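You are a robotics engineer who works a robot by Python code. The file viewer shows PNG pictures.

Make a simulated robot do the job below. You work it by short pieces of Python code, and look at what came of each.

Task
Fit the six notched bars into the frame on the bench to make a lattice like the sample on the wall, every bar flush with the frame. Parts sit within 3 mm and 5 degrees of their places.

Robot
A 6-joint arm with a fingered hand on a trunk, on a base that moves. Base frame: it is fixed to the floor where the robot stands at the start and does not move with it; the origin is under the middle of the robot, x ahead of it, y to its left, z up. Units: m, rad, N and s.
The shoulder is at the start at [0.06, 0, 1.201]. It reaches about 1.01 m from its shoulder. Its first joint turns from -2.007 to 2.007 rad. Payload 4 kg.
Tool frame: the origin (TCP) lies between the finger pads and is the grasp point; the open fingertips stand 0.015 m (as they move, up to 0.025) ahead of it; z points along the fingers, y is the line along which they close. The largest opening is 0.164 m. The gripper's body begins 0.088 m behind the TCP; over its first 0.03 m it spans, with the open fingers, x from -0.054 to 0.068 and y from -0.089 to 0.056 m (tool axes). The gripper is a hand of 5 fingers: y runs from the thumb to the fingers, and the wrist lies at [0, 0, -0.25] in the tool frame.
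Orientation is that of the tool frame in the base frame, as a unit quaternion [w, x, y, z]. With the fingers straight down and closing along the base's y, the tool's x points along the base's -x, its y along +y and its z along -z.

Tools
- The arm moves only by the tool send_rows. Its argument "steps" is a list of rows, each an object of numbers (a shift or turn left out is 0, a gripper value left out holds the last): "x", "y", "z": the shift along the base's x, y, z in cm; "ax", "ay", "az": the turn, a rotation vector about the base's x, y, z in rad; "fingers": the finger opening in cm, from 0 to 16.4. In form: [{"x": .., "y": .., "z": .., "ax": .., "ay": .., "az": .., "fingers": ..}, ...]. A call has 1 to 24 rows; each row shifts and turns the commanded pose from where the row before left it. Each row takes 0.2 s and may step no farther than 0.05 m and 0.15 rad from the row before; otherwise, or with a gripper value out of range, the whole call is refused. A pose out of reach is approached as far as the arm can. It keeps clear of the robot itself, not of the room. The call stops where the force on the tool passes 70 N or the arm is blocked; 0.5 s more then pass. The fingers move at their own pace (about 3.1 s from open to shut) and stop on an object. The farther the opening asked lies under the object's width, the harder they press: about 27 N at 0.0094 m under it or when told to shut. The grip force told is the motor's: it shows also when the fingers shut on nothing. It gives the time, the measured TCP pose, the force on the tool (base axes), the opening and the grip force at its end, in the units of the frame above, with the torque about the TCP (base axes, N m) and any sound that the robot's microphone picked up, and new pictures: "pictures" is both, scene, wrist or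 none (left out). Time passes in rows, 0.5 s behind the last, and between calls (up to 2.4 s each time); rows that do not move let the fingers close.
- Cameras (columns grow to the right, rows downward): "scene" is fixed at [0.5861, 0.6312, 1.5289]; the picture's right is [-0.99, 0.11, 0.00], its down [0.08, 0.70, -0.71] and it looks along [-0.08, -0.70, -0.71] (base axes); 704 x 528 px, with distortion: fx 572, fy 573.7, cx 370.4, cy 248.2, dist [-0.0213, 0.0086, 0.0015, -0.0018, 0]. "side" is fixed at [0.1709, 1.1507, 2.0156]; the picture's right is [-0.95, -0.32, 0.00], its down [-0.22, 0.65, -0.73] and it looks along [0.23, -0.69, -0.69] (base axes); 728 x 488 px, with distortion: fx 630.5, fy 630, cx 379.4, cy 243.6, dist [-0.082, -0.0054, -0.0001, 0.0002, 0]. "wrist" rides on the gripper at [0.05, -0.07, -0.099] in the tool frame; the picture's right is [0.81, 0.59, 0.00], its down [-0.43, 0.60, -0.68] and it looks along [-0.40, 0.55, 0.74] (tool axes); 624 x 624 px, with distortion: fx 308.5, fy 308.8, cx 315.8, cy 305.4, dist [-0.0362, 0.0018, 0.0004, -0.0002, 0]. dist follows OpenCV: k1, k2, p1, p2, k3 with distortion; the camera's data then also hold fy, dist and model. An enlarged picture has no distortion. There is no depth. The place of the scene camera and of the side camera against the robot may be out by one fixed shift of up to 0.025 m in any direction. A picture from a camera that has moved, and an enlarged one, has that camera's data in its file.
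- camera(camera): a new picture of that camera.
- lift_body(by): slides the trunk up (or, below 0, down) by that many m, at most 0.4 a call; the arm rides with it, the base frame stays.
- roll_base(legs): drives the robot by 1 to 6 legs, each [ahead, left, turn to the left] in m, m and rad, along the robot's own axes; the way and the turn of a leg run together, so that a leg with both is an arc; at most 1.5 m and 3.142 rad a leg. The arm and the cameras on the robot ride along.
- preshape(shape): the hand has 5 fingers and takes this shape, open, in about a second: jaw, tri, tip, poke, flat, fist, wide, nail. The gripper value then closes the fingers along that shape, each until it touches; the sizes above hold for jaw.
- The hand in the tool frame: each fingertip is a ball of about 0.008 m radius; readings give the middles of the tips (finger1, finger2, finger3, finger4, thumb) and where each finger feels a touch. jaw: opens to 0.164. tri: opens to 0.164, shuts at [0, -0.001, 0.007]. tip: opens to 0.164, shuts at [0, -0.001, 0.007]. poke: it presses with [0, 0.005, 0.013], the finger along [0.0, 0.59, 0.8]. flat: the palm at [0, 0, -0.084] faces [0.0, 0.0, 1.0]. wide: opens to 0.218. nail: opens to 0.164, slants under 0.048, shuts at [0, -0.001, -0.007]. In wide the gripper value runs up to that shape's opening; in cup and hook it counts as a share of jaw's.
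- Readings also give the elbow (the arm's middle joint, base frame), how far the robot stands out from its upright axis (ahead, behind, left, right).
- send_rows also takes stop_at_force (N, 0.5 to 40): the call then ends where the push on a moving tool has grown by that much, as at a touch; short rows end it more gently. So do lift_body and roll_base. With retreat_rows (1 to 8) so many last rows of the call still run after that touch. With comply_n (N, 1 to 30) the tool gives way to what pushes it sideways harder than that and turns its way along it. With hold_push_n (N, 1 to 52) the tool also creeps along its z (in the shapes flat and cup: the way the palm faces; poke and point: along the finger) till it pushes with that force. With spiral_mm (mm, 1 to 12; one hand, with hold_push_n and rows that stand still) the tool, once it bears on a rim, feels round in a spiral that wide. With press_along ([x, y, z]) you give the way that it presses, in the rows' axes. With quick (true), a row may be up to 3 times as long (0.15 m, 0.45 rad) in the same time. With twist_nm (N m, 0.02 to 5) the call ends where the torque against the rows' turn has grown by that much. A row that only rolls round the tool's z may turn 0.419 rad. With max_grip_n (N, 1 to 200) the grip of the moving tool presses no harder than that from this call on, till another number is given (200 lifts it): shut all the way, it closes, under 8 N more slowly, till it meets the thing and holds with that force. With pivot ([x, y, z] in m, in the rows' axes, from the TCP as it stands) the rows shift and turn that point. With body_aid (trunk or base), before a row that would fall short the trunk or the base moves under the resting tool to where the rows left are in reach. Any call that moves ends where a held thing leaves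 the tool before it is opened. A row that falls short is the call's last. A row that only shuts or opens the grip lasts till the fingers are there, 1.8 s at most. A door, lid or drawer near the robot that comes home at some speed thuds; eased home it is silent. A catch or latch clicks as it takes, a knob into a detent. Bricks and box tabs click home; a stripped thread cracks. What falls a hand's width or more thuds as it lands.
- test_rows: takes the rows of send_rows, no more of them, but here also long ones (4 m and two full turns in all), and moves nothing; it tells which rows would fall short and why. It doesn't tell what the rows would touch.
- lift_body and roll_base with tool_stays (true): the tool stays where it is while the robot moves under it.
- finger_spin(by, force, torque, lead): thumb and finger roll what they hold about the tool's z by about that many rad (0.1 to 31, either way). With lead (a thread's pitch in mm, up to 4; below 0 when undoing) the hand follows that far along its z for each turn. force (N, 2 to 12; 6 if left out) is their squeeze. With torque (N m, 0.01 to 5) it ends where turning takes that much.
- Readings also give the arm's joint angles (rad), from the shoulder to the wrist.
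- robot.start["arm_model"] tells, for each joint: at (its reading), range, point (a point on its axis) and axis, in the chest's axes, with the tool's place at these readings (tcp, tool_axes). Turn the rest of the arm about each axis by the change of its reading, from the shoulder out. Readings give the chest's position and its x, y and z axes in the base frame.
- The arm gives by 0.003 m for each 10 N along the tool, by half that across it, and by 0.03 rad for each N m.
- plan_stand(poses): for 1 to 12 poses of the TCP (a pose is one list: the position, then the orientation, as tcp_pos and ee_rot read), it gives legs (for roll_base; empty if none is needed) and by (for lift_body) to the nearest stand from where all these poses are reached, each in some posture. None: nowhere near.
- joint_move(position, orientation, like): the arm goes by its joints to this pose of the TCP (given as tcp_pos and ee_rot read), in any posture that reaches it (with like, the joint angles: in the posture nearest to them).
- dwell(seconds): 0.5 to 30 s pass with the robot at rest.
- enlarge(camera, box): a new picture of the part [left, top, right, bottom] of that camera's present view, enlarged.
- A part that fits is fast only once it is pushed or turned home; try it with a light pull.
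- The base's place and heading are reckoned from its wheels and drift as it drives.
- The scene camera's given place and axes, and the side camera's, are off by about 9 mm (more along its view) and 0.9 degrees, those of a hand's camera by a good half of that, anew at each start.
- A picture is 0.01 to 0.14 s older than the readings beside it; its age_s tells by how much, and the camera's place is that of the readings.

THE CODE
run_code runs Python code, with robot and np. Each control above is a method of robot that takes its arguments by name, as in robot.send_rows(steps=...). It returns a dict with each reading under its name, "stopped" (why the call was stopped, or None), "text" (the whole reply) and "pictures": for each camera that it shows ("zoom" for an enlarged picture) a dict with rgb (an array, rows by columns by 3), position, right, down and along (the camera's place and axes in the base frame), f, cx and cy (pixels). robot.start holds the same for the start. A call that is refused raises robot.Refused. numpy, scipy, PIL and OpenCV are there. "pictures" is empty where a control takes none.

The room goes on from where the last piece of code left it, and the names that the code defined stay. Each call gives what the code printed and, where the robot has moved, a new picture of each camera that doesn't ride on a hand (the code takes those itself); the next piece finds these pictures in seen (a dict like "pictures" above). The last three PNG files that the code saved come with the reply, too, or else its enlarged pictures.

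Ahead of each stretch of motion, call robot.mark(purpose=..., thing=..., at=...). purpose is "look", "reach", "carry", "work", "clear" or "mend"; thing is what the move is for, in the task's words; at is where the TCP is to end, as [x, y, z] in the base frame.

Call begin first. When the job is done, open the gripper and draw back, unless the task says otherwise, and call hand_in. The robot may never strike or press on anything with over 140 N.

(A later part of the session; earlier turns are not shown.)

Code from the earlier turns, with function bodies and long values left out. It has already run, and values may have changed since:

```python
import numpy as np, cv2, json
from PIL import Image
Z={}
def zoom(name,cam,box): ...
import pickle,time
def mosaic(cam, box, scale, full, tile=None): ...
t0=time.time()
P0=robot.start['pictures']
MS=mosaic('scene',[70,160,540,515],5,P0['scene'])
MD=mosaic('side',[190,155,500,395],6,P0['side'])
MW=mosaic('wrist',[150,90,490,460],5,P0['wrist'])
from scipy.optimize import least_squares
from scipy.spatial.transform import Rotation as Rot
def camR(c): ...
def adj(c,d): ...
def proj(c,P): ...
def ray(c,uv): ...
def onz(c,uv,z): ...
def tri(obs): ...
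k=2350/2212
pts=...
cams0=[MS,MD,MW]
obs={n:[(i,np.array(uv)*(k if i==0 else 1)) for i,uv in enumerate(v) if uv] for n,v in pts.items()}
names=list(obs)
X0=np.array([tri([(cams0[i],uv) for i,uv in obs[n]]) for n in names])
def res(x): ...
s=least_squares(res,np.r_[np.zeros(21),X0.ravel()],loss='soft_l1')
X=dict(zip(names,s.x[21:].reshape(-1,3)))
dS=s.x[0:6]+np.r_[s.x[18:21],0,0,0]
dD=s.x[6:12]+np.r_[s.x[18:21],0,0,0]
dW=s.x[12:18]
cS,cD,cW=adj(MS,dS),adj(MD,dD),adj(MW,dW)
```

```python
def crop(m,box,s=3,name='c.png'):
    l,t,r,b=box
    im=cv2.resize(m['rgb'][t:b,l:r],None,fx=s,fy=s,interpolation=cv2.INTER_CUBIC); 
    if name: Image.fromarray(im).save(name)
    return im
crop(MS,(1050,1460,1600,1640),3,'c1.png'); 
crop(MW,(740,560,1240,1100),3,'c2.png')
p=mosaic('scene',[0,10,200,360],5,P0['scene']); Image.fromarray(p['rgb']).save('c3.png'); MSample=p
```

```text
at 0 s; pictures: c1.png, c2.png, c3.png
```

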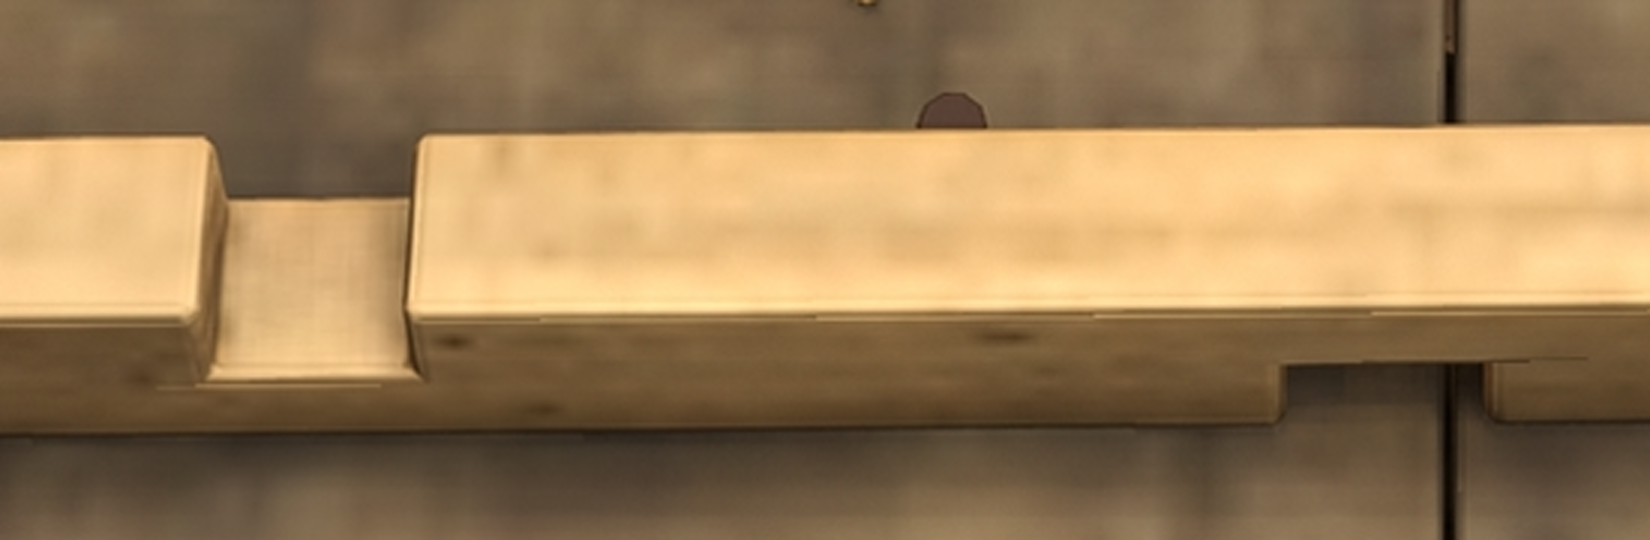

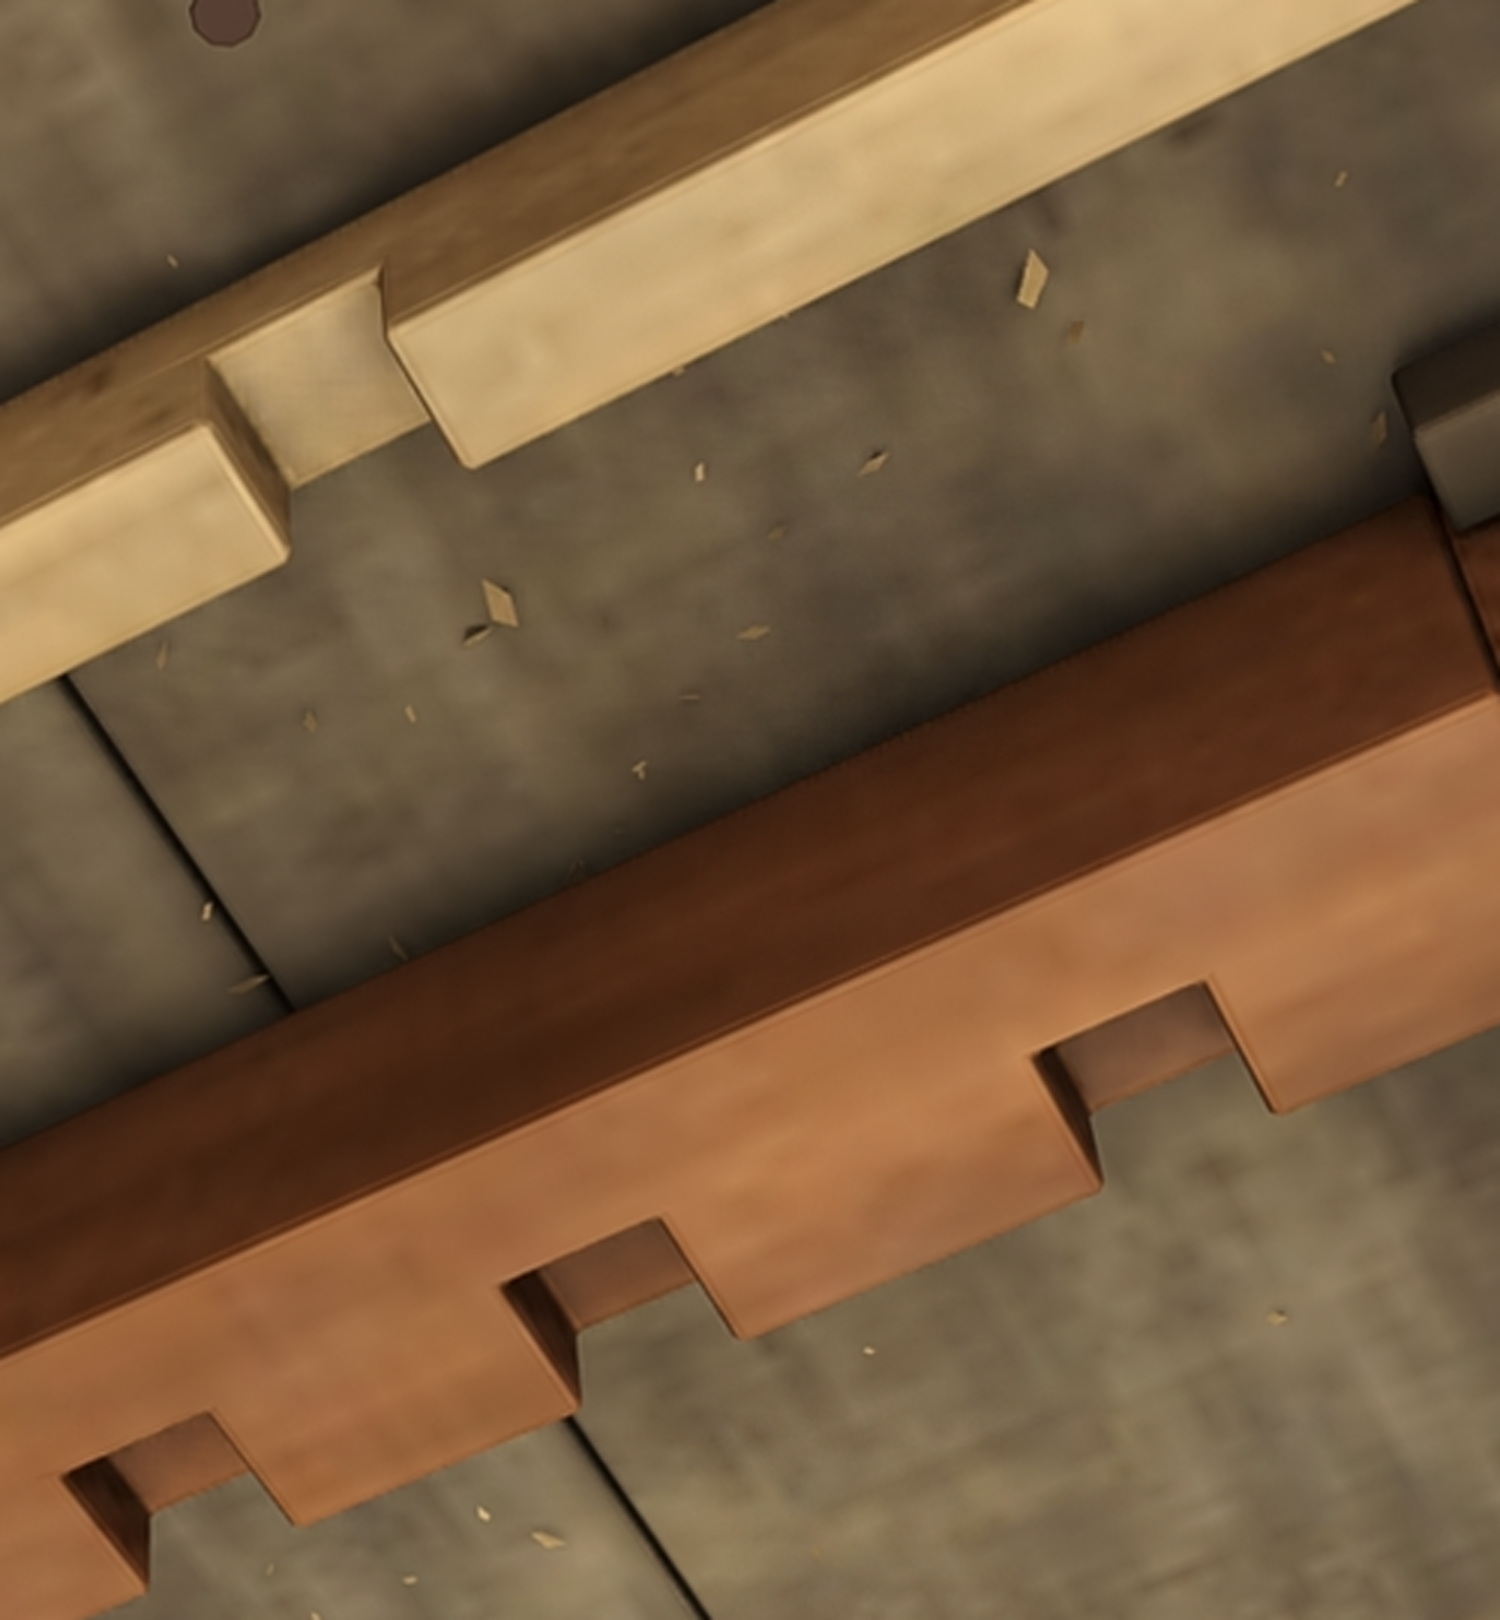

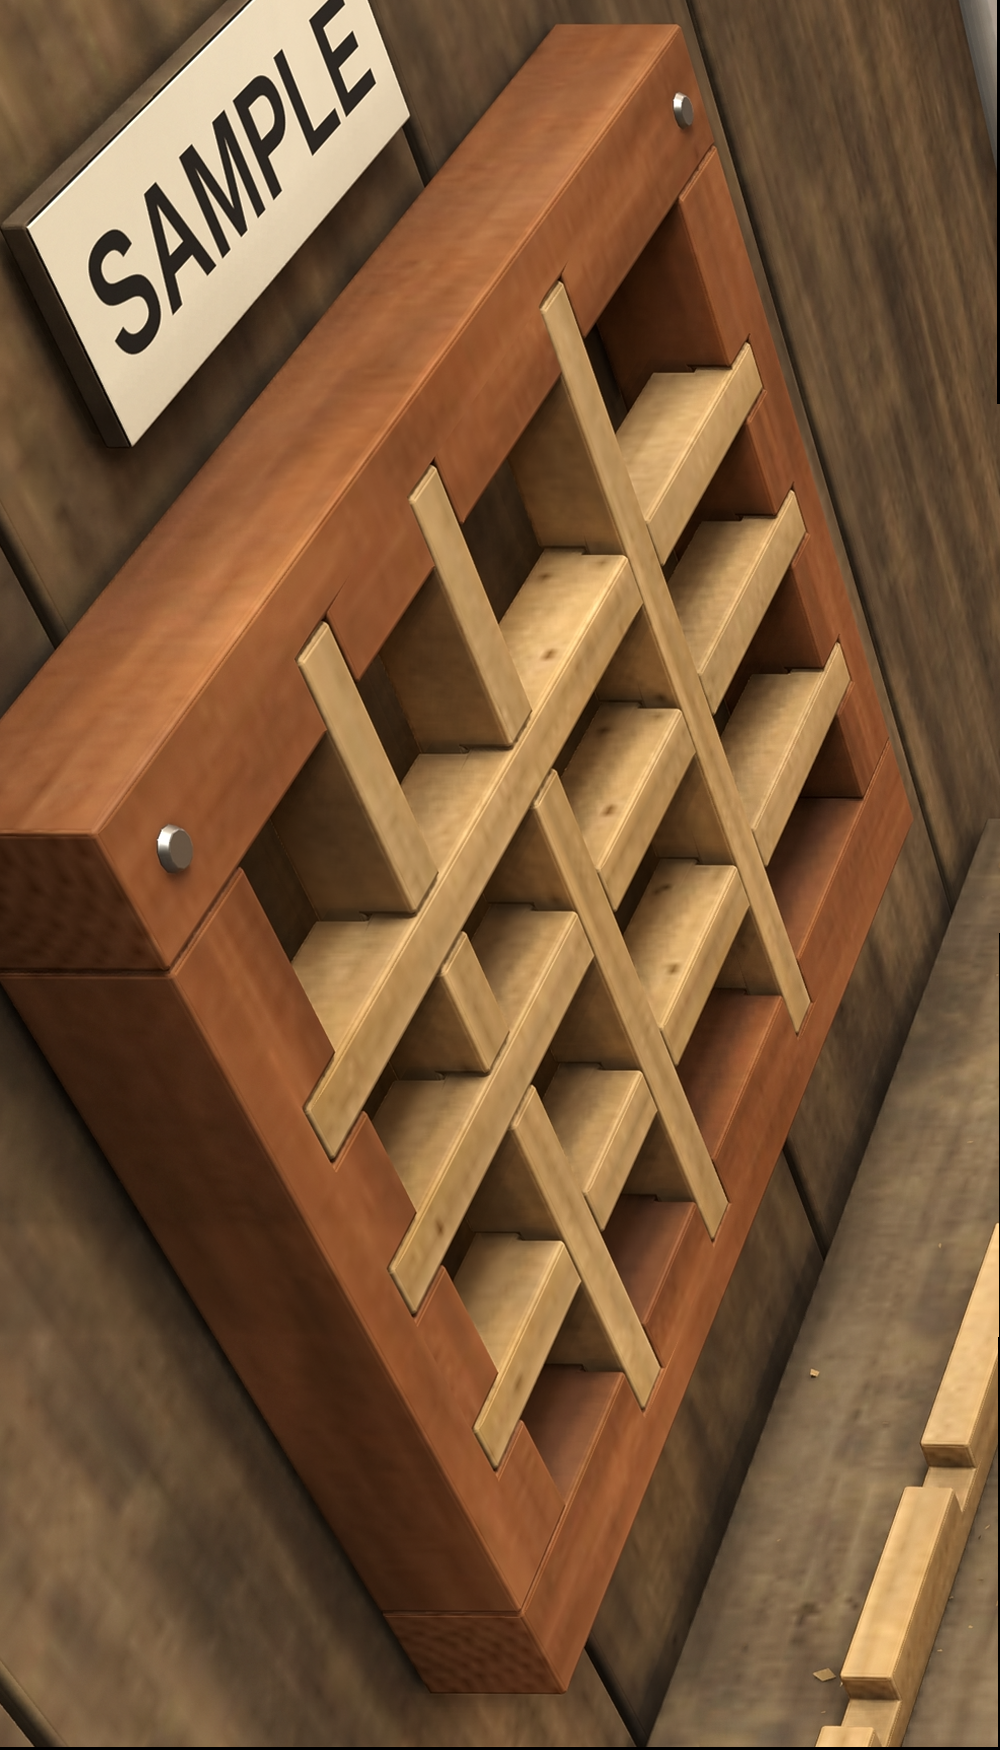

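```python
Fc=np.mean([X[n] for n in ['P1','P2','P3','P4','Q1','Q2','Q3','Q4']],0)
e=(X['P4']-X['P1'])+(X['P3']-X['P2']); fyaw=np.arctan2(-e[0],e[1]); print(Fc,fyaw)
Rz=lambda a:Rot.from_rotvec([0,0,a]).as_matrix()
def S(uv,z): return onz(cS,np.array(uv)*k,z)
for uv in [(1354,249),(1399,249),(1484,250),(1529,250),(1629,251),(1674,251),(1150,432),(1147,466),(1128,621),(1125,660),(1110,776),(1106,818)]:
    print(uv,(Rz(fyaw).T@(S(uv,Fc[2])-Fc))*1000)
zt=0.822; zb=0.7983
def along(name,e0,e1,tops,bots,cam=None):
    a,b=S(e0,zt),S(e1,zt); c=(a+b)/2; u=(b-a)/np.linalg.norm(b-a)
    print(name,'c',c,'u',u,'L',np.linalg.norm(b-a),'top',[round(1000*(S(t,zt)-c)@u,1) for t in tops],'bot',[round(1000*(S(t,zb)-c)@u,1) for t in bots])
along('A',(991,153),(1811,156),[(1306,153),(1350,153),(1525,154),(1568,154)],[(1041,191),(1151,191),(1192,192),(1761,195)])
along('F',(676,1477),(1942,1466),[(1052,1474),(1117,1474)],[(757,1512),(1389,1507),(1456,1506),(1631,1504),(1698,1504),(1864,1502)])
along('E',(667,1264),(1541,1262),[],[(744,1303),(862,1303),(922,1303),(1057,1302),(1119,1302),(1232,1301),(1294,1301),(1474,1300)])
along('D',(655,447),(374,1311),[(588,654),(571,695),(515,874),(499,920),(455,1054),(435,1105)],[])
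along('C',(994,195),(973,664),[(989,313),(987,345),(984,404),(982,438)],[])
along('B',(874,69),(774,488),[(849,176),(841,202)],[])
def Dd(uv,z): return onz(cD,np.array(uv),z)
for nm,e0,e1,bots in [('C',(1025,248),(833,575),[(1012,303),(893,506),(879,531),(850,580)]),('B',(987,123),(759,414),[(974,178),(880,291),(866,314),(829,359),(814,380),(781,422)])]:
    a,b=Dd(e0,zt),Dd(e1,zt);c=(a+b)/2;u=(b-a)/np.linalg.norm(b-a);print(nm,c,u,[round(1000*(Dd(t,zb)-c)@u,1) for t in bots])
```

```text
[0.4891 0.0238 0.8334] -0.11594035223682951
(1354, 249) [  52.7894 -169.003     0.    ]
(1399, 249) [  35.3666 -169.1195    0.    ]
(1484, 250) [   2.4699 -168.7552    0.    ]
(1529, 250) [ -14.9371 -168.8716    0.    ]
(1629, 251) [ -53.5816 -168.5466    0.    ]
(1674, 251) [ -70.9719 -168.6629    0.    ]
(1150, 432) [123.8238 -68.7611   0.    ]
(1147, 466) [123.5279 -51.6983   0.    ]
(1128, 621) [124.0644  21.0139   0.    ]
(1125, 660) [123.5973  38.0928   0.    ]
(1110, 776) [124.2259  86.3205   0.    ]
(1106, 818) [123.9895 102.8848  -0.    ]
A c [ 0.497  -0.2191  0.822 ] u [-0.9934  0.115   0.    ] L 0.3352938244903743 top [np.float64(-38.6), np.float64(-20.6), np.float64(50.9), np.float64(68.5)] bot [np.float64(-150.0), np.float64(-104.1), np.float64(-87.0), np.float64(149.6)]
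F c [0.5765 0.3228 0.822 ] u [-0.9952  0.0978  0.    ] L 0.3353481263716468 top [np.float64(-68.2), np.float64(-50.9)] bot [np.float64(-150.5), np.float64(20.8), np.float64(39.0), np.float64(86.5), np.float64(104.7), np.float64(149.8)]
E c [0.6293 0.2574 0.822 ] u [-0.9945  0.1045  0.    ] L 0.24532805839587907 top [] bot [np.float64(-105.3), np.float64(-71.4), np.float64(-54.2), np.float64(-15.5), np.float64(2.3), np.float64(34.7), np.float64(52.5), np.float64(104.2)]
D c [0.8077 0.084  0.822 ] u [0.1376 0.9905 0.    ] L 0.33532923943107384 top [np.float64(-69.3), np.float64(-51.4), np.float64(21.1), np.float64(38.4), np.float64(86.2), np.float64(103.4)] bot []
C c [ 0.6651 -0.0888  0.822 ] u [0.024  0.9997 0.    ] L 0.24553453556717178 top [np.float64(-52.6), np.float64(-34.7), np.float64(-2.7), np.float64(15.0)] bot []
B c [ 0.7266 -0.1783  0.822 ] u [0.1099 0.9939 0.    ] L 0.2451456055572508 top [np.float64(-52.0), np.float64(-35.7)] bot []
C [ 0.6653 -0.0896  0.822 ] [0.0273 0.9996 0.    ] [np.float64(-106.9), np.float64(48.6), np.float64(66.5), np.float64(101.0)]
B [ 0.7274 -0.1794  0.822 ] [0.1126 0.9936 0.    ] [np.float64(-105.6), np.float64(-5.4), np.float64(13.1), np.float64(50.6), np.float64(67.3), np.float64(100.7)]
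at 0 s; pictures: none, as the robot has not moved
```

```python
cSam=adj(MSample,dS)
def Fr(P): return Rz(fyaw).T@(np.array(P)-np.r_[Fc[:2],0])
for nm,a,b in [('front low near',(565,1692),(268,536)),('back low near',(430,1692),(198,514)),('front low far',(912,818),(697,60)),('joint',(523,1613),(256,474))]:
    P=tri([(cSam,a),(cD,b)]); print(nm,P,Fr(P),proj(cSam,P),proj(cD,P))
print('T3',Fr(X['T3']),'T2',Fr(X['T2']),'T1',Fr(X['T1']), Fr(S((601,65),zb)))
for n in ['D1','D4','B1','B4','C1','C4','A1','A2','E1','E2','F1','F2']: print(n,Fr(X[n]))
zoom('hand_side','side',[420,0,560,150]); zoom('hand_sc','scene',[350,0,500,80]); zoom('body','side',[480,130,700,360])
```

```text
front low near [0.8671 0.1658 0.9097] [0.3591 0.1848 0.9097] [[ 564.8929 1692.1379]] [[268.0823 535.9412]]
back low near [0.9038 0.1597 0.9065] [0.3962 0.1829 0.9065] [[ 429.3256 1692.6926]] [[198.4784 513.7309]]
front low far [ 0.8228 -0.1961  0.9124] [ 0.357  -0.1799  0.9124] [[912.8614 819.6504]] [[696.7468  58.7155]]
joint [0.8627 0.1715 0.9513] [0.3541 0.1899 0.9513] [[ 524.1814 1611.3221]] [[255.0895 474.7319]]
T3 [0.389  0.3303 0.7986] T2 [-0.1697  0.3297  0.7969] T1 [-0.1692 -0.3297  0.7979] [ 0.3888 -0.3287  0.7983]
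D1 [ 0.323  -0.072   0.8217]
D4 [0.3306 0.264  0.8227]
B1 [ 0.2774 -0.3004  0.8188]
B4 [ 0.2742 -0.0504  0.8227]
C1 [ 0.2144 -0.214   0.8213]
C4 [0.1922 0.0312 0.8214]
A1 [ 0.2039 -0.2575  0.8214]
A2 [-0.1323 -0.2571  0.822 ]
E1 [0.2354 0.235  0.8221]
E2 [-0.0107  0.2319  0.8227]
F1 [0.221  0.2941 0.8204]
F2 [-0.1157  0.2895  0.8235]
hand_side {'position': array([0.1709, 1.1507, 2.0156]), 'right': array([-0.9483, -0.3173,  0.    ]), 'down': array([-0.2182,  0.6521, -0.7261]), 'along': array([ 0.2304, -0.6885, -0.6876]), 'f': 1976.5, 'cx': 11.3, 'cy': 779.5, 'age_s': 0.068, 'rgb': (485, 728, 3)}
hand_sc {'position': array([0.5861, 0.6312, 1.5289]), 'right': array([-0.994 ,  0.1095,  0.    ]), 'down': array([ 0.0776,  0.7041, -0.7059]), 'along': array([-0.0773, -0.7016, -0.7083]), 'f': 2664.5, 'cx': 94.9, 'cy': 1234.9, 'age_s': 0.084, 'rgb': (525, 704, 3)}
body {'position': array([0.1709, 1.1507, 2.0156]), 'right': array([-0.9483, -0.3173,  0.    ]), 'down': array([-0.2182,  0.6521, -0.7261]), 'along': array([ 0.2304, -0.6885, -0.6876]), 'f': 1295.2, 'cx': -77.5, 'cy': 239.5, 'age_s': 0.068, 'rgb': (485, 728, 3)}
at 0 s; pictures: hand_side.png, hand_sc.png, body.png
```

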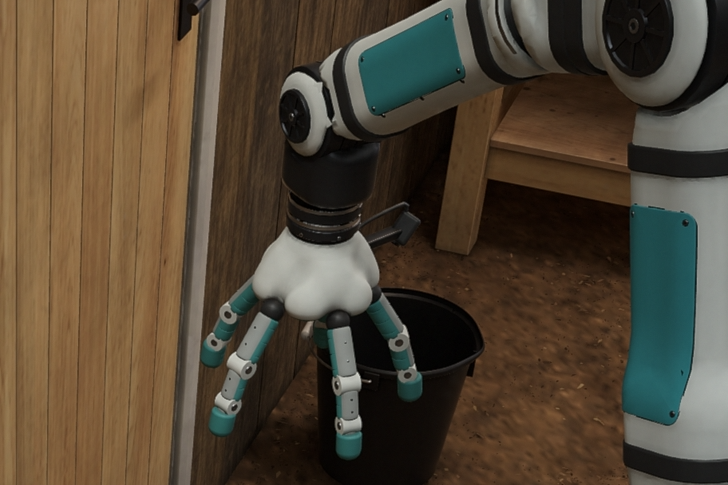

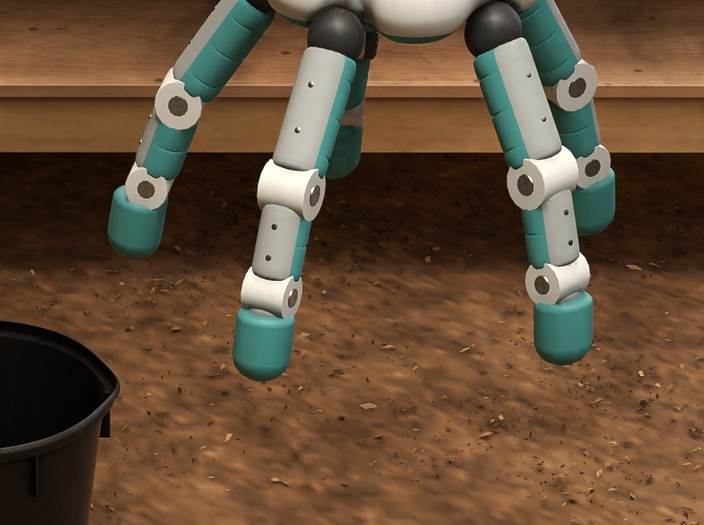

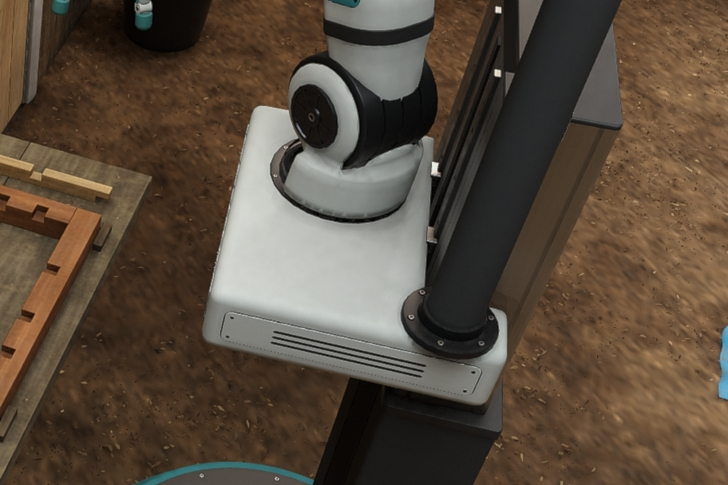

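```python
lib = r'''
from scipy.ndimage import map_coordinates, gaussian_filter
BARS={'D':('L','ttt'),'A':('L','ttb'),'F':('L','tbb'),'C':('S','btt'),'B':('S','bbt'),'E':('S','bbb')}
def Tm(p6):
    T=np.eye(4);T[:3,:3]=Rz(p6[5])@Rot.from_rotvec([p6[3],p6[4],0]).as_matrix();T[:3,3]=p6[:3];return T
def T2p(T):
    R=T[:3,:3]; z=R[:,2]
    # R = Rz(a) * Rxy
    best=np.arctan2(R[1,0],R[0,0])
    for _ in range(8):
        rv=Rot.from_matrix(Rz(best).T@R).as_rotvec(); best+=rv[2]
    return np.r_[T[:3,3],rv[0],rv[1],best]
def get6(p,n): return np.array([p[n+'.'+a] for a in ('x','y','z','rx','ry','rz')])
def set6(p,n,v):
    for a,b in zip(('x','y','z','rx','ry','rz'),v): p[n+'.'+a]=float(b)
def n6(n): return [n+'.'+a for a in ('x','y','z','rx','ry','rz')]
def bar_geo(p,n):
    # origin: middle of top face; x along the bar
    kind,pat=BARS[n]; L=p['Ll'] if kind=='L' else p['Ls']; Sx=L-p['sh']
    cs=[p['v%d'%i] for i in range(3)] if kind=='L' else [p['u%d'%i] for i in range(3)]
    w=p['bw']/2;h=p['bh'];m=h/2;nw=p['nw']/2
    poly=[(-L,0)]
    for c,t in zip(cs,pat):
        if t=='t': poly+=[(c-nw,0),(c-nw,-m),(c+nw,-m),(c+nw,0)]
    poly+=[(L,0),(L,-m),(Sx,-m),(Sx,-h)]
    for c,t in list(zip(cs,pat))[::-1]:
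        if t=='b': poly+=[(c+nw,-h),(c+nw,-m),(c-nw,-m),(c-nw,-h)]
    poly+=[(-Sx,-h),(-Sx,-m),(-L,-m)]
    E=[];N=len(poly);ns=[]
    for i in range(N):
        a,b=poly[i],poly[(i+1)%N];d=np.sign(np.round(np.subtract(b,a),6));ns.append((-d[1],0,d[0]))
    for i in range(N):
        a,b=poly[i],poly[(i+1)%N]
        for sg in (-1,1): E.append([(a[0],sg*w,a[1]),(b[0],sg*w,b[1]),ns[i],(0,sg,0)])
        n0,n1=ns[i-1],ns[i]
        if n0[0]*n1[2]-n0[2]*n1[0]<0: E.append([(a[0],-w,a[1]),(a[0],w,a[1]),n0,n1])
    Bx=[]
    for t,lim,z0,z1 in (('t',L,-m,0),('b',Sx,-h,-m)):
        xs=[-lim]+[c+s*nw for c,q in zip(cs,pat) if q==t for s in (-1,1)]+[lim]
        for i in range(0,len(xs),2): Bx.append([(xs[i],-w,z0),(xs[i+1],w,z1)])
    return np.array(E,float),np.array(Bx,float)
def frame_geo(p):
    Uo,Vo,Ui,Vi,pl,pw,pd=[p[a] for a in ('Uo','Vo','Ui','Vi','pl','pw','pd')];pw=pw/2;H=0.035
    E=[];Bx=[];up=(0,0,1)
    for ax,(Ao,Ai,Bo,Bi,cs) in enumerate([(Uo,Ui,Vo,Vi,[p['v%d'%i] for i in range(3)]),(Vo,Vi,Uo,Ui,[p['u%d'%i] for i in range(3)])]):
        for sg in (-1,1):
            f=(lambda a,b,z:(sg*a,b,z)) if ax==0 else (lambda a,b,z:(b,sg*a,z))
            E.append([f(Ao,-Bo,0),f(Ao,Bo,0),up,f(1,0,0)])
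            if ax==0:
                for s2 in (-1,1): E.append([f(Ao,s2*Bo,0),f(Ao,s2*Bo,-0.02),f(0,s2,0),f(1,0,0)])
            xs=[-Bi]+[c+s*pw for c in cs for s in (-1,1)]+[Bi]
            def box(a,b): Bx.append([np.minimum(a,b),np.maximum(a,b)])
            for i in range(0,8,2):
                E.append([f(Ai,xs[i],0),f(Ai,xs[i+1],0),up,f(-1,0,0)]); box(f(Ai,xs[i],0),f(Ao,xs[i+1],-pd))
            box(f(Ai,-Bo,-pd),f(Ao,Bo,-H)); box(f(Ai+pl,-Bo,0),f(Ao,Bo,-pd))
            box(f(Ai,-Bo,0),f(Ao,-Bi,-pd)); box(f(Ai,Bo,0),f(Ao,Bi,-pd))
            for c in cs:
                E.append([f(Ai+pl,c-pw,0),f(Ai+pl,c+pw,0),up,f(-1,0,0)])
                E.append([f(Ai,c-pw,-pd),f(Ai,c+pw,-pd),up,f(-1,0,0)])
                for s in (-1,1):
                    E.append([f(Ai,c+s*pw,0),f(Ai+pl,c+s*pw,0),up,f(0,-s,0)])
                    E.append([f(Ai,c+s*pw,0),f(Ai,c+s*pw,-pd),f(-1,0,0),f(0,-s,0)])
    return np.array(E,float),np.array(Bx,float)
GK=['Uo','Vo','Ui','Vi','pl','pw','pd','Ll','Ls','sh','bw','bh','nw']+['u%d'%i for i in range(3)]+['v%d'%i for i in range(3)]
_gc={}
def geo(p,n):
    key=(n,)+tuple(p[a] for a in GK)
    if key not in _gc:
        if len(_gc)>3000:_gc.clear()
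        _gc[key]=frame_geo(p) if n=='fr' else bar_geo(p,n)
    return _gc[key]
def objT(p,n):
    # 'fr' in the base frame; every other pose is given in the frame's axes
    T=Tm(get6(p,'fr'))
    return T if n=='fr' else T@Tm(get6(p,n))
def viewcam(p,v):
    c=v['cam']
    if v['kind']=='wrist':
        Rt=v['Rt']; d=get6(p,'cw'); d=np.r_[Rt@d[:3],Rt@d[3:]]
        if v['id']+'.x' in p: d=d+get6(p,v['id'])
        return adj(c,d)
    return adj(c,get6(p,'c'+v['kind']))
def edgepts(p,n,cam,ei,t):
    E,_=geo(p,n[0] if n!='fr' else n);T=objT(p,n);R=T[:3,:3]
    e=E[ei];P=e[:,0]+(e[:,1]-e[:,0])*t[:,None];d=e[:,1]-e[:,0];d/=np.linalg.norm(d,axis=1)[:,None]
    C=R.T@(cam['position']-T[:3,3]);vv=C-P;vv/=np.linalg.norm(vv,axis=1)[:,None]
    f1=(vv*e[:,2]).sum(1);f2=(vv*e[:,3]).sum(1);nn=e[:,2]+e[:,3];r=p['rf'] if n=='fr' else p['rb']
    m=np.cross(d,vv);m/=np.linalg.norm(m,axis=1)[:,None]+1e-12;m*=np.sign((m*nn).sum(1))[:,None]
    both=(f1>0)&(f2>0)
    Q=P-r*nn+r*np.where(both[:,None],nn/np.sqrt(2),m)
    return Q@R.T+T[:3,3],d@R.T,f1,f2,(P+0.0003*nn)@R.T+T[:3,3]
def hidden(p,objs,C,P):
    hid=np.zeros(len(P),bool)
    for n in objs:
        _,Bx=geo(p,n[0] if n!='fr' else n);T=objT(p,n);R=T[:3,:3]
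        o=(P-T[:3,3])@R;d=R.T@(C-T[:3,3])-o;d[np.abs(d)<1e-9]=1e-9
        for b in Bx:
            t0=(b[0]-o)/d;t1=(b[1]-o)/d
            tn=np.minimum(t0,t1).max(1);tf=np.maximum(t0,t1).min(1)
            hid|=(tf>tn)&(tf>1e-4)&(tn<1)
    return hid
def prep(v):
    if 'g' not in v:
        im=v['cam']['rgb']
        v['g']=cv2.GaussianBlur(np.sqrt(im.astype(np.float32)/255)*255,(0,0),0.9)
        hsv=cv2.cvtColor(cv2.GaussianBlur(im,(0,0),2),cv2.COLOR_RGB2HSV).astype(int)
        bad=((hsv[...,0]>45)&(hsv[...,0]<110))|(hsv[...,1]<42)|(im.max(2)==0)
        v['bad']=cv2.dilate(bad.astype(np.uint8),np.ones((13,13),np.uint8))>0
def match(p,v,n,wmm,step=0.002,thr=1.6):
    prep(v);cam=viewcam(p,v);E,_=geo(p,n[0] if n!='fr' else n);ei=[];t=[]
    for i,e in enumerate(E):
        l=np.linalg.norm(e[1]-e[0]);st=step if l<0.03 else step*2
        m=max(2,int((l-0.004)/st)+1);ei+=[i]*m;t+=list(np.linspace(0.0025/l,1-0.0025/l,m))
    ei=np.array(ei);t=np.array(t)
    Q,d,f1,f2,Po=edgepts(p,n,cam,ei,t)
    ok=(np.maximum(f1,f2)>0.1)&(np.minimum(abs(f1),abs(f2))>0.07)
    if n!='fr': ok&=(Q[:,2]>p['fr.z']-0.035+0.003)
    dep=(Q-cam['position'])@cam['along'];ok&=dep>0.03
    ok&=~hidden(p,v['objs'],cam['position'],Po)
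    uv=proj(cam,Q);tt=proj(cam,Q+d*1e-4)-uv;tl=np.linalg.norm(tt,axis=1);tt/=tl[:,None]+1e-12;nr=np.c_[-tt[:,1],tt[:,0]]
    H,W=v['bad'].shape;ok&=(uv[:,0]>12)&(uv[:,1]>12)&(uv[:,0]<W-13)&(uv[:,1]<H-13)
    ok[ok]&=~v['bad'][uv[ok,1].astype(int),uv[ok,0].astype(int)]
    if 'occ' in v: ok[ok]&=~v['occ'][uv[ok,1].astype(int),uv[ok,0].astype(int)]
    ei,t,uv,tt,nr,dep=ei[ok],t[ok],uv[ok],tt[ok],nr[ok],dep[ok]
    if len(t)==0: return None
    ppm=cam['f']/dep/1000
    w=np.maximum(wmm*ppm,2.5);wm=int(np.ceil(w.max()))+1;s=np.arange(-wm,wm+.01,0.5)
    prof=0
    for a in (-2,0,2):
        xy=uv[:,None]+nr[:,None]*s[None,:,None]+a*tt[:,None]
        prof=prof+np.stack([map_coordinates(v['g'][...,c],[xy[...,1],xy[...,0]],order=1,mode='nearest') for c in range(3)],-1)/3
    g=np.linalg.norm(np.gradient(prof,0.5,axis=1),axis=2)/np.sqrt(3)
    gw=g*(np.abs(s)[None]<=w[:,None])*np.exp(-0.5*(s[None]/(1.3*w[:,None]))**2)
    j=np.clip(gw.argmax(1),1,len(s)-2);I=np.arange(len(j));a,b,c=g[I,j-1],g[I,j],g[I,j+1]
    ok=(b>thr)&(b>=a)&(b>=c);off=s[j]+0.25*(a-c)/np.minimum(a-2*b+c,-1e-6)
    return dict(v=v,n=n,ei=ei[ok],t=t[ok],nr=nr[ok],uv=(uv+nr*off[:,None])[ok],sig=np.hypot(0.7,0.15*ppm[ok]),ppm=ppm[ok],tot=len(ok))
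def mres(p,m,cam=None):
    cam=cam or viewcam(p,m['v']);Q=edgepts(p,m['n'],cam,m['ei'],m['t'])[0]
    return ((proj(cam,Q)-m['uv'])*m['nr']).sum(1)/m['sig']
def fit(p,pairs,free,prior=None,ws=(3,1.5,0.8),verbose=True,extra=None,step=0.002):
    p=dict(p);prior=prior or {}
    for w in ws:
        ms=[m for m in (match(p,v,n,w,step) for v,n in pairs) if m is not None and len(m['t'])]
        for it in range(4):
            r=[mres(p,m) for m in ms];off=np.cumsum([0]+[len(a) for a in r]);r=np.concatenate(r)
            if it in (0,2):
                J=np.zeros((len(r),len(free)))
                for i,a in enumerate(free):
                    q=dict(p);q[a]+=1e-6;o=a.split('.')[0]
                    for j,m in enumerate(ms):
                        if '.' in a and not(o=='fr' or o==m['n'] or o==m['v']['id'] or o==('cw' if m['v']['kind']=='wrist' else 'c'+m['v']['kind'])): continue
                        J[off[j]:off[j+1],i]=np.clip((mres(q,m)-r[off[j]:off[j+1]])/1e-6,-2e4,2e4)
            c=max(1.0,w*(1.5 if it<2 else 1.0));W=1/(1+(r/c)**2)/9
            A=J.T@(J*W[:,None]);b=J.T@(W*r)
            for i,a in enumerate(free):
                if a in prior: mu,sg=prior[a];A[i,i]+=1/sg**2;b[i]+=(p[a]-mu)/sg**2
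                else: A[i,i]+=1
            if extra:
                e0=extra(p);Je=np.array([(extra({**p,a:p[a]+1e-6})-e0)/1e-6 for a in free]).T;A+=Je.T@Je;b+=Je.T@e0
            dx=-np.linalg.solve(A,b)
            for a,x in zip(free,dx): p[a]+=x
    sd=dict(zip(free,np.sqrt(np.diag(np.linalg.inv(A)))))
    if verbose:
        print(' | '.join('%s/%s %d/%d %.2fmm'%(m['v']['id'],m['n'],len(m['t']),m['tot'],np.median(np.abs(mres(p,m)*m['sig']/m['ppm']))) for m in ms))
    return p,sd
def overlay(p,v,objs,name=None,box=None,s=1):
    cam=viewcam(p,v);im=v['cam']['rgb']
    if box is None: box=(0,0,im.shape[1],im.shape[0])
    l,t_,r,b=box;im=cv2.resize(im[t_:b,l:r],None,fx=s,fy=s,interpolation=cv2.INTER_CUBIC).copy()
    for n in objs:
        E,_=geo(p,n[0] if n!='fr' else n);ei=[];t=[]
        for i,e in enumerate(E):
            m=max(2,int(np.linalg.norm(e[1]-e[0])/0.002));ei+=[i]*m;t+=list(np.linspace(0,1,m))
        Q,d,f1,f2,Po=edgepts(p,n,cam,np.array(ei),np.array(t))
        ok=(np.maximum(f1,f2)>0)&~hidden(p,v['objs'],cam['position'],Po)&((Q-cam['position'])@cam['along']>0.03)
        for u in proj(cam,Q[ok]):
            x,y=(u[0]-l+.5)*s-.5,(u[1]-t_+.5)*s-.5
            if 0<=x<im.shape[1] and 0<=y<im.shape[0]: cv2.circle(im,(int(round(x)),int(round(y))),1,(0,255,255) if n=='fr' else (0,0,255),-1)
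    if name: Image.fromarray(im).save(name)
    return im
def q2R(q): return Rot.from_quat([q[1],q[2],q[3],q[0]]).as_matrix()
'''
open('lib.py','w').write(lib); exec(lib)
p=dict(Uo=.1397,Vo=.1848,Ui=.1047,Vi=.1503,pl=.019,pw=.017,pd=.012,Ll=.168,Ls=.123,sh=.0185,bw=.015,bh=.024,nw=.017,u0=-.0623,u1=-.0062,u2=.044,v0=-.0602,v1=.0295,v2=.0946,rf=.0005,rb=.0008)
set6(p,'fr',[*Fc,0,0,fyaw]); set6(p,'cscene',dS); set6(p,'cside',dD)
R0=q2R(robot.start['ee_rot']); set6(p,'cw',np.r_[R0.T@dW[:3],R0.T@dW[3:]])
init={'A':((0.497,-0.2191),(0.9934,-0.115),(-.115,-.993)),'F':((0.5765,0.3228),(-.9952,.0978),(-.1,-.995)),'E':((0.6293,0.2574),(-.9945,.1045),(-.1,-.995)),
'D':((0.8077,0.084),(.1376,.9905),(.99,-.137)),'C':((0.6651,-0.0888),(-.024,-.9997),(1,-.024)),'B':((0.7266,-0.1783),(-.1099,-.9939),(.994,-.11))}
for n,(c,d,o) in init.items():
    c=np.array(c)+0.0072*np.array(o); q=Fr([*c,0]); set6(p,n,[q[0],q[1],-0.011,0,0,np.arctan2(d[1],d[0])-fyaw])
allo=['fr']+list(BARS)
V0=[dict(id='s0',kind='scene',cam=MS,objs=allo),dict(id='d0',kind='side',cam=MD,objs=allo),dict(id='w0',kind='wrist',cam=MW,objs=allo,Rt=R0)]
free=[n+'.'+a for n in BARS for a in ('x','y','rz')]
t0=time.time()
p1,sd=fit(p,[(v,n) for v in V0 for n in BARS],free,ws=(3,1.5))
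campri={**{a:(0,0.012 if i<3 else .009) for c in ('cscene','cside') for i,a in enumerate(n6(c))},**{a:(0,0.0033 if i<3 else .005) for i,a in enumerate(n6('cw'))}}
free=GK+['rf','rb']+[n+'.'+a for n in BARS for a in ('x','y','z','rz')]+n6('cscene')+n6('cside')+n6('cw')+['fr.x','fr.y','fr.z','fr.rz']
p1,sd=fit(p1,[(v,n) for v in V0 for n in allo],free,campri,ws=(1.5,1,0.7))
print(time.time()-t0)
print({a:round(p1[a]*1000,2) for a in GK+['rf','rb']})
for n in allo+['cscene','cside','cw']: print(n,get6(p1,n))
overlay(p1,V0[0],allo,'o1.png',box=(300,50,2150,1650));
```

```text
s0/D 290/310 0.28mm | s0/A 217/237 0.30mm | s0/F 244/265 0.32mm | s0/C 203/230 0.32mm | s0/B 217/234 0.26mm | s0/E 178/190 0.27mm | d0/D 278/309 0.22mm | d0/A 247/299 0.25mm | d0/F 258/282 0.29mm | d0/C 221/248 0.28mm | d0/B 201/233 0.22mm | d0/E 208/224 0.24mm | w0/D 238/299 0.39mm | w0/A 249/273 0.31mm | w0/F 116/137 0.70mm | w0/C 235/251 0.19mm | w0/B 140/154 0.20mm | w0/E 154/174 0.32mm
s0/fr 839/882 0.05mm | s0/D 297/321 0.06mm | s0/A 223/241 0.09mm | s0/F 249/273 0.07mm | s0/C 214/237 0.13mm | s0/B 218/239 0.12mm | s0/E 182/191 0.05mm | d0/fr 902/978 0.07mm | d0/D 301/319 0.06mm | d0/A 269/308 0.11mm | d0/F 262/291 0.07mm | d0/C 221/254 0.08mm | d0/B 215/239 0.06mm | d0/E 191/227 0.06mm | w0/fr 674/728 0.06mm | w0/D 287/309 0.07mm | w0/A 257/280 0.03mm | w0/F 136/142 0.07mm | w0/C 241/257 0.05mm | w0/B 149/151 0.04mm | w0/E 156/173 0.16mm
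6.389010667800903
{'Uo': np.float64(139.95), 'Vo': np.float64(185.18), 'Ui': np.float64(105.47), 'Vi': np.float64(150.52), 'pl': np.float64(18.42), 'pw': np.float64(17.3), 'pd': np.float64(12.04), 'Ll': np.float64(168.54), 'Ls': np.float64(123.5), 'sh': np.float64(18.41), 'bw': np.float64(16.51), 'bh': np.float64(24.07), 'nw': np.float64(16.36), 'u0': np.float64(-62.08), 'u1': np.float64(-6.0), 'u2': np.float64(44.12), 'v0': np.float64(-60.14), 'v1': np.float64(30.03), 'v2': np.float64(95.21), 'rf': np.float64(0.43), 'rb': np.float64(2.28)}
fr [ 0.4885  0.0245  0.8337  0.      0.     -0.1175]
D [ 0.3197  0.0959 -0.0116  0.      0.      1.5469]
A [ 0.0359 -0.2507 -0.0115  0.      0.     -0.0013]
F [ 0.0523  0.2994 -0.0116  0.      0.      3.1599]
C [ 0.1959 -0.0922 -0.0115  0.      0.     -1.4803]
B [ 0.2681 -0.1745 -0.0116  0.      0.     -1.5667]
E [ 0.1123  0.2407 -0.0115  0.      0.      3.1544]
cscene [-0.007   0.002  -0.0057 -0.0044 -0.0031  0.003 ]
cside [-0.0079 -0.0005  0.0014  0.0065  0.0009 -0.0113]
cw [-0.0011 -0.0001 -0.0003  0.0024  0.0079  0.0009]
at 0 s; pictures: o1.png
```

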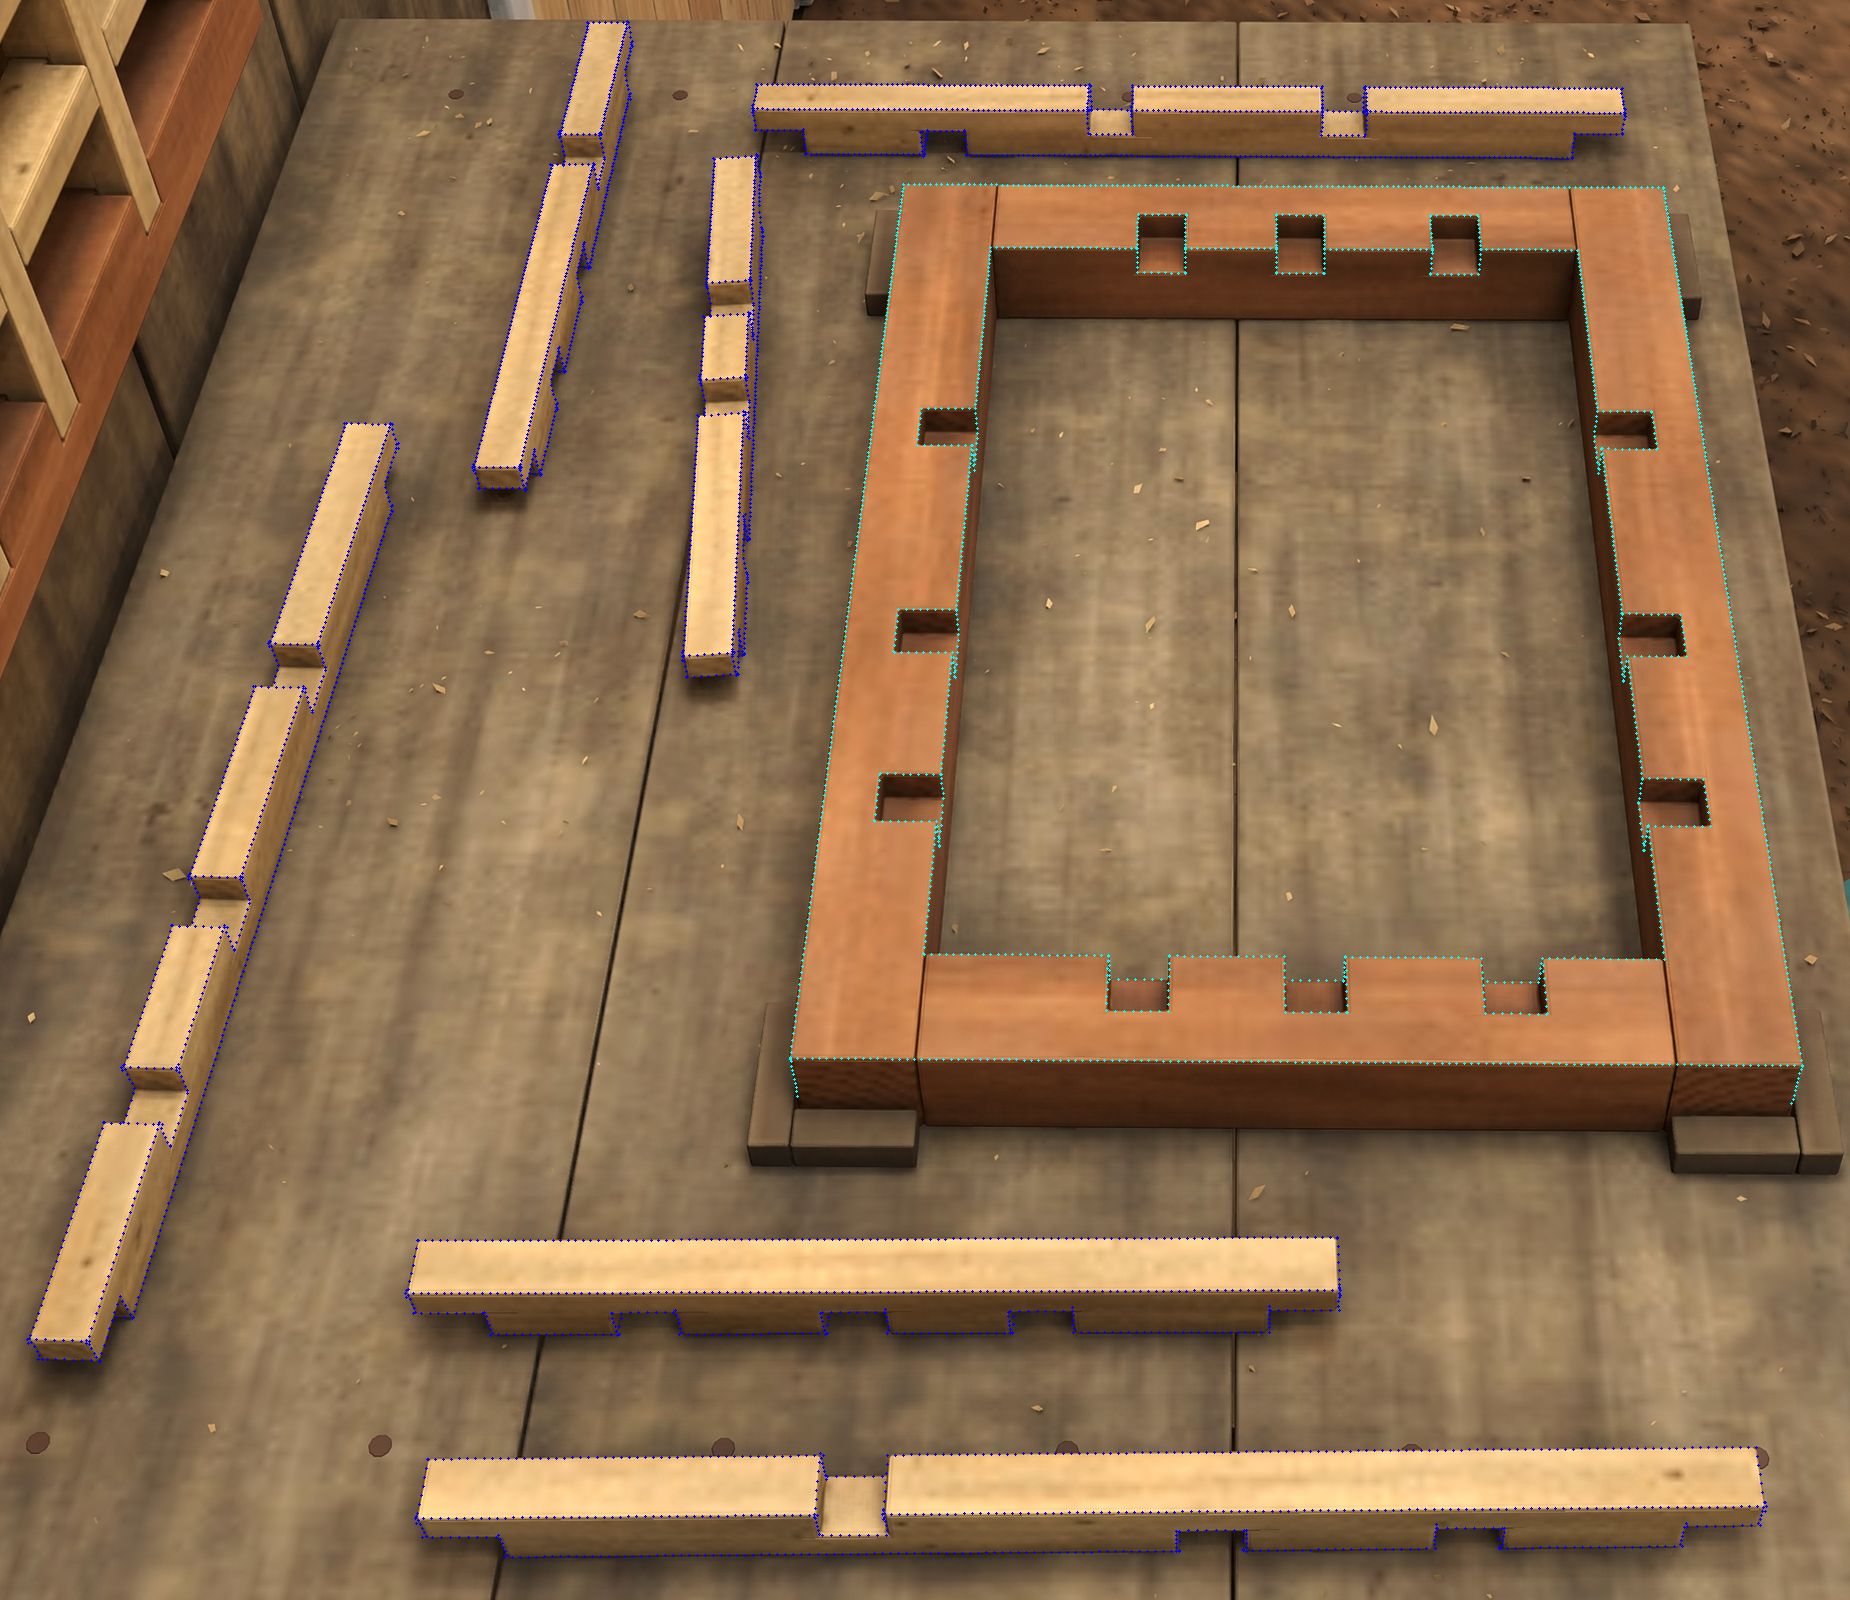

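```python
p=p1
st=robot.start
tips=np.array(st['fingertips'])@R0.T+st['tcp_pos']
print(proj(adj(Z['hand_sc'],get6(p,'cscene')),tips)); print(proj(adj(Z['hand_side'],get6(p,'cside')),tips))
TD=objT(p,'D'); gD=(TD@[-0.012,0,-0.003,1])[:3]
robot.mark(purpose='reach',thing='long bar with three top notches',at=[float(a) for a in gD])
r=robot.preshape(shape='tri'); print(r['text']); last=r
zoom('hand_side1','side',[420,20,540,150]); zoom('hand_sc1','scene',[350,0,500,80]);
```

```text
[[575.6964 207.8934]
 [552.5725 330.5499]
 [259.6847 349.3663]
 [134.103  227.0031]
 [330.7886 151.3632]]
[[405.6433 388.6415]
 [346.0458 444.4477]
 [221.9734 423.7969]
 [212.2841 354.907 ]
 [322.5404 336.3642]]
t: 0.9
tcp_pos: [0.3742, -0.3204, 1.0865]
ee_rot: [0.0, 0.0, 1.0, 0.0]
wrist_force: [0.7, -0.1, -0.7]
wrist_torque: [0.03, 0.0, 0.0]
finger_gap: 0.1641
grasp_force: 0.1
shape: tri
fingertips: [[0.1107, -0.0365, -0.0095], [0.0527, 0.0729, 0.0061], [-0.053, 0.0728, 0.0075], [-0.1105, -0.0363, -0.0097], [0.0003, -0.0896, 0.007]]
joint angles: [0.796, 0.169, 0.0, 2.026, 0.0, 0.946, -2.367]
elbow: [0.1299, -0.068, 1.5439]
trunk travel left (down, up): [-0.729, 0.261]
robot x, y, heading: [0.002, 0.0018, 0.005]
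stands out: [0.498, 0.308, 0.308, 0.42]
chest position: [0.0001, 0.0001, 1.1999]
chest axes: [[1.0, 0.0, -0.0007], [0.0, 1.0, 0.0002], [0.0007, -0.0002, 1.0]]
hand_side1 {'position': array([0.1709, 1.1507, 2.0156]), 'right': array([-0.9483, -0.3173,  0.    ]), 'down': array([-0.2182,  0.6521, -0.7261]), 'along': array([ 0.2304, -0.6885, -0.6876]), 'f': 2291.4, 'cx': -6.6, 'cy': 826.4, 'age_s': 0.1, 'rgb': (485, 728, 3)}
hand_sc1 {'position': array([0.5861, 0.6312, 1.5289]), 'right': array([-0.994 ,  0.1095,  0.    ]), 'down': array([ 0.0776,  0.7041, -0.7059]), 'along': array([-0.0773, -0.7016, -0.7083]), 'f': 2664.5, 'cx': 94.9, 'cy': 1234.9, 'age_s': 0.116, 'rgb': (525, 704, 3)}
at 1 s; pictures: scene, side, hand_side1.png, hand_sc1.png
```

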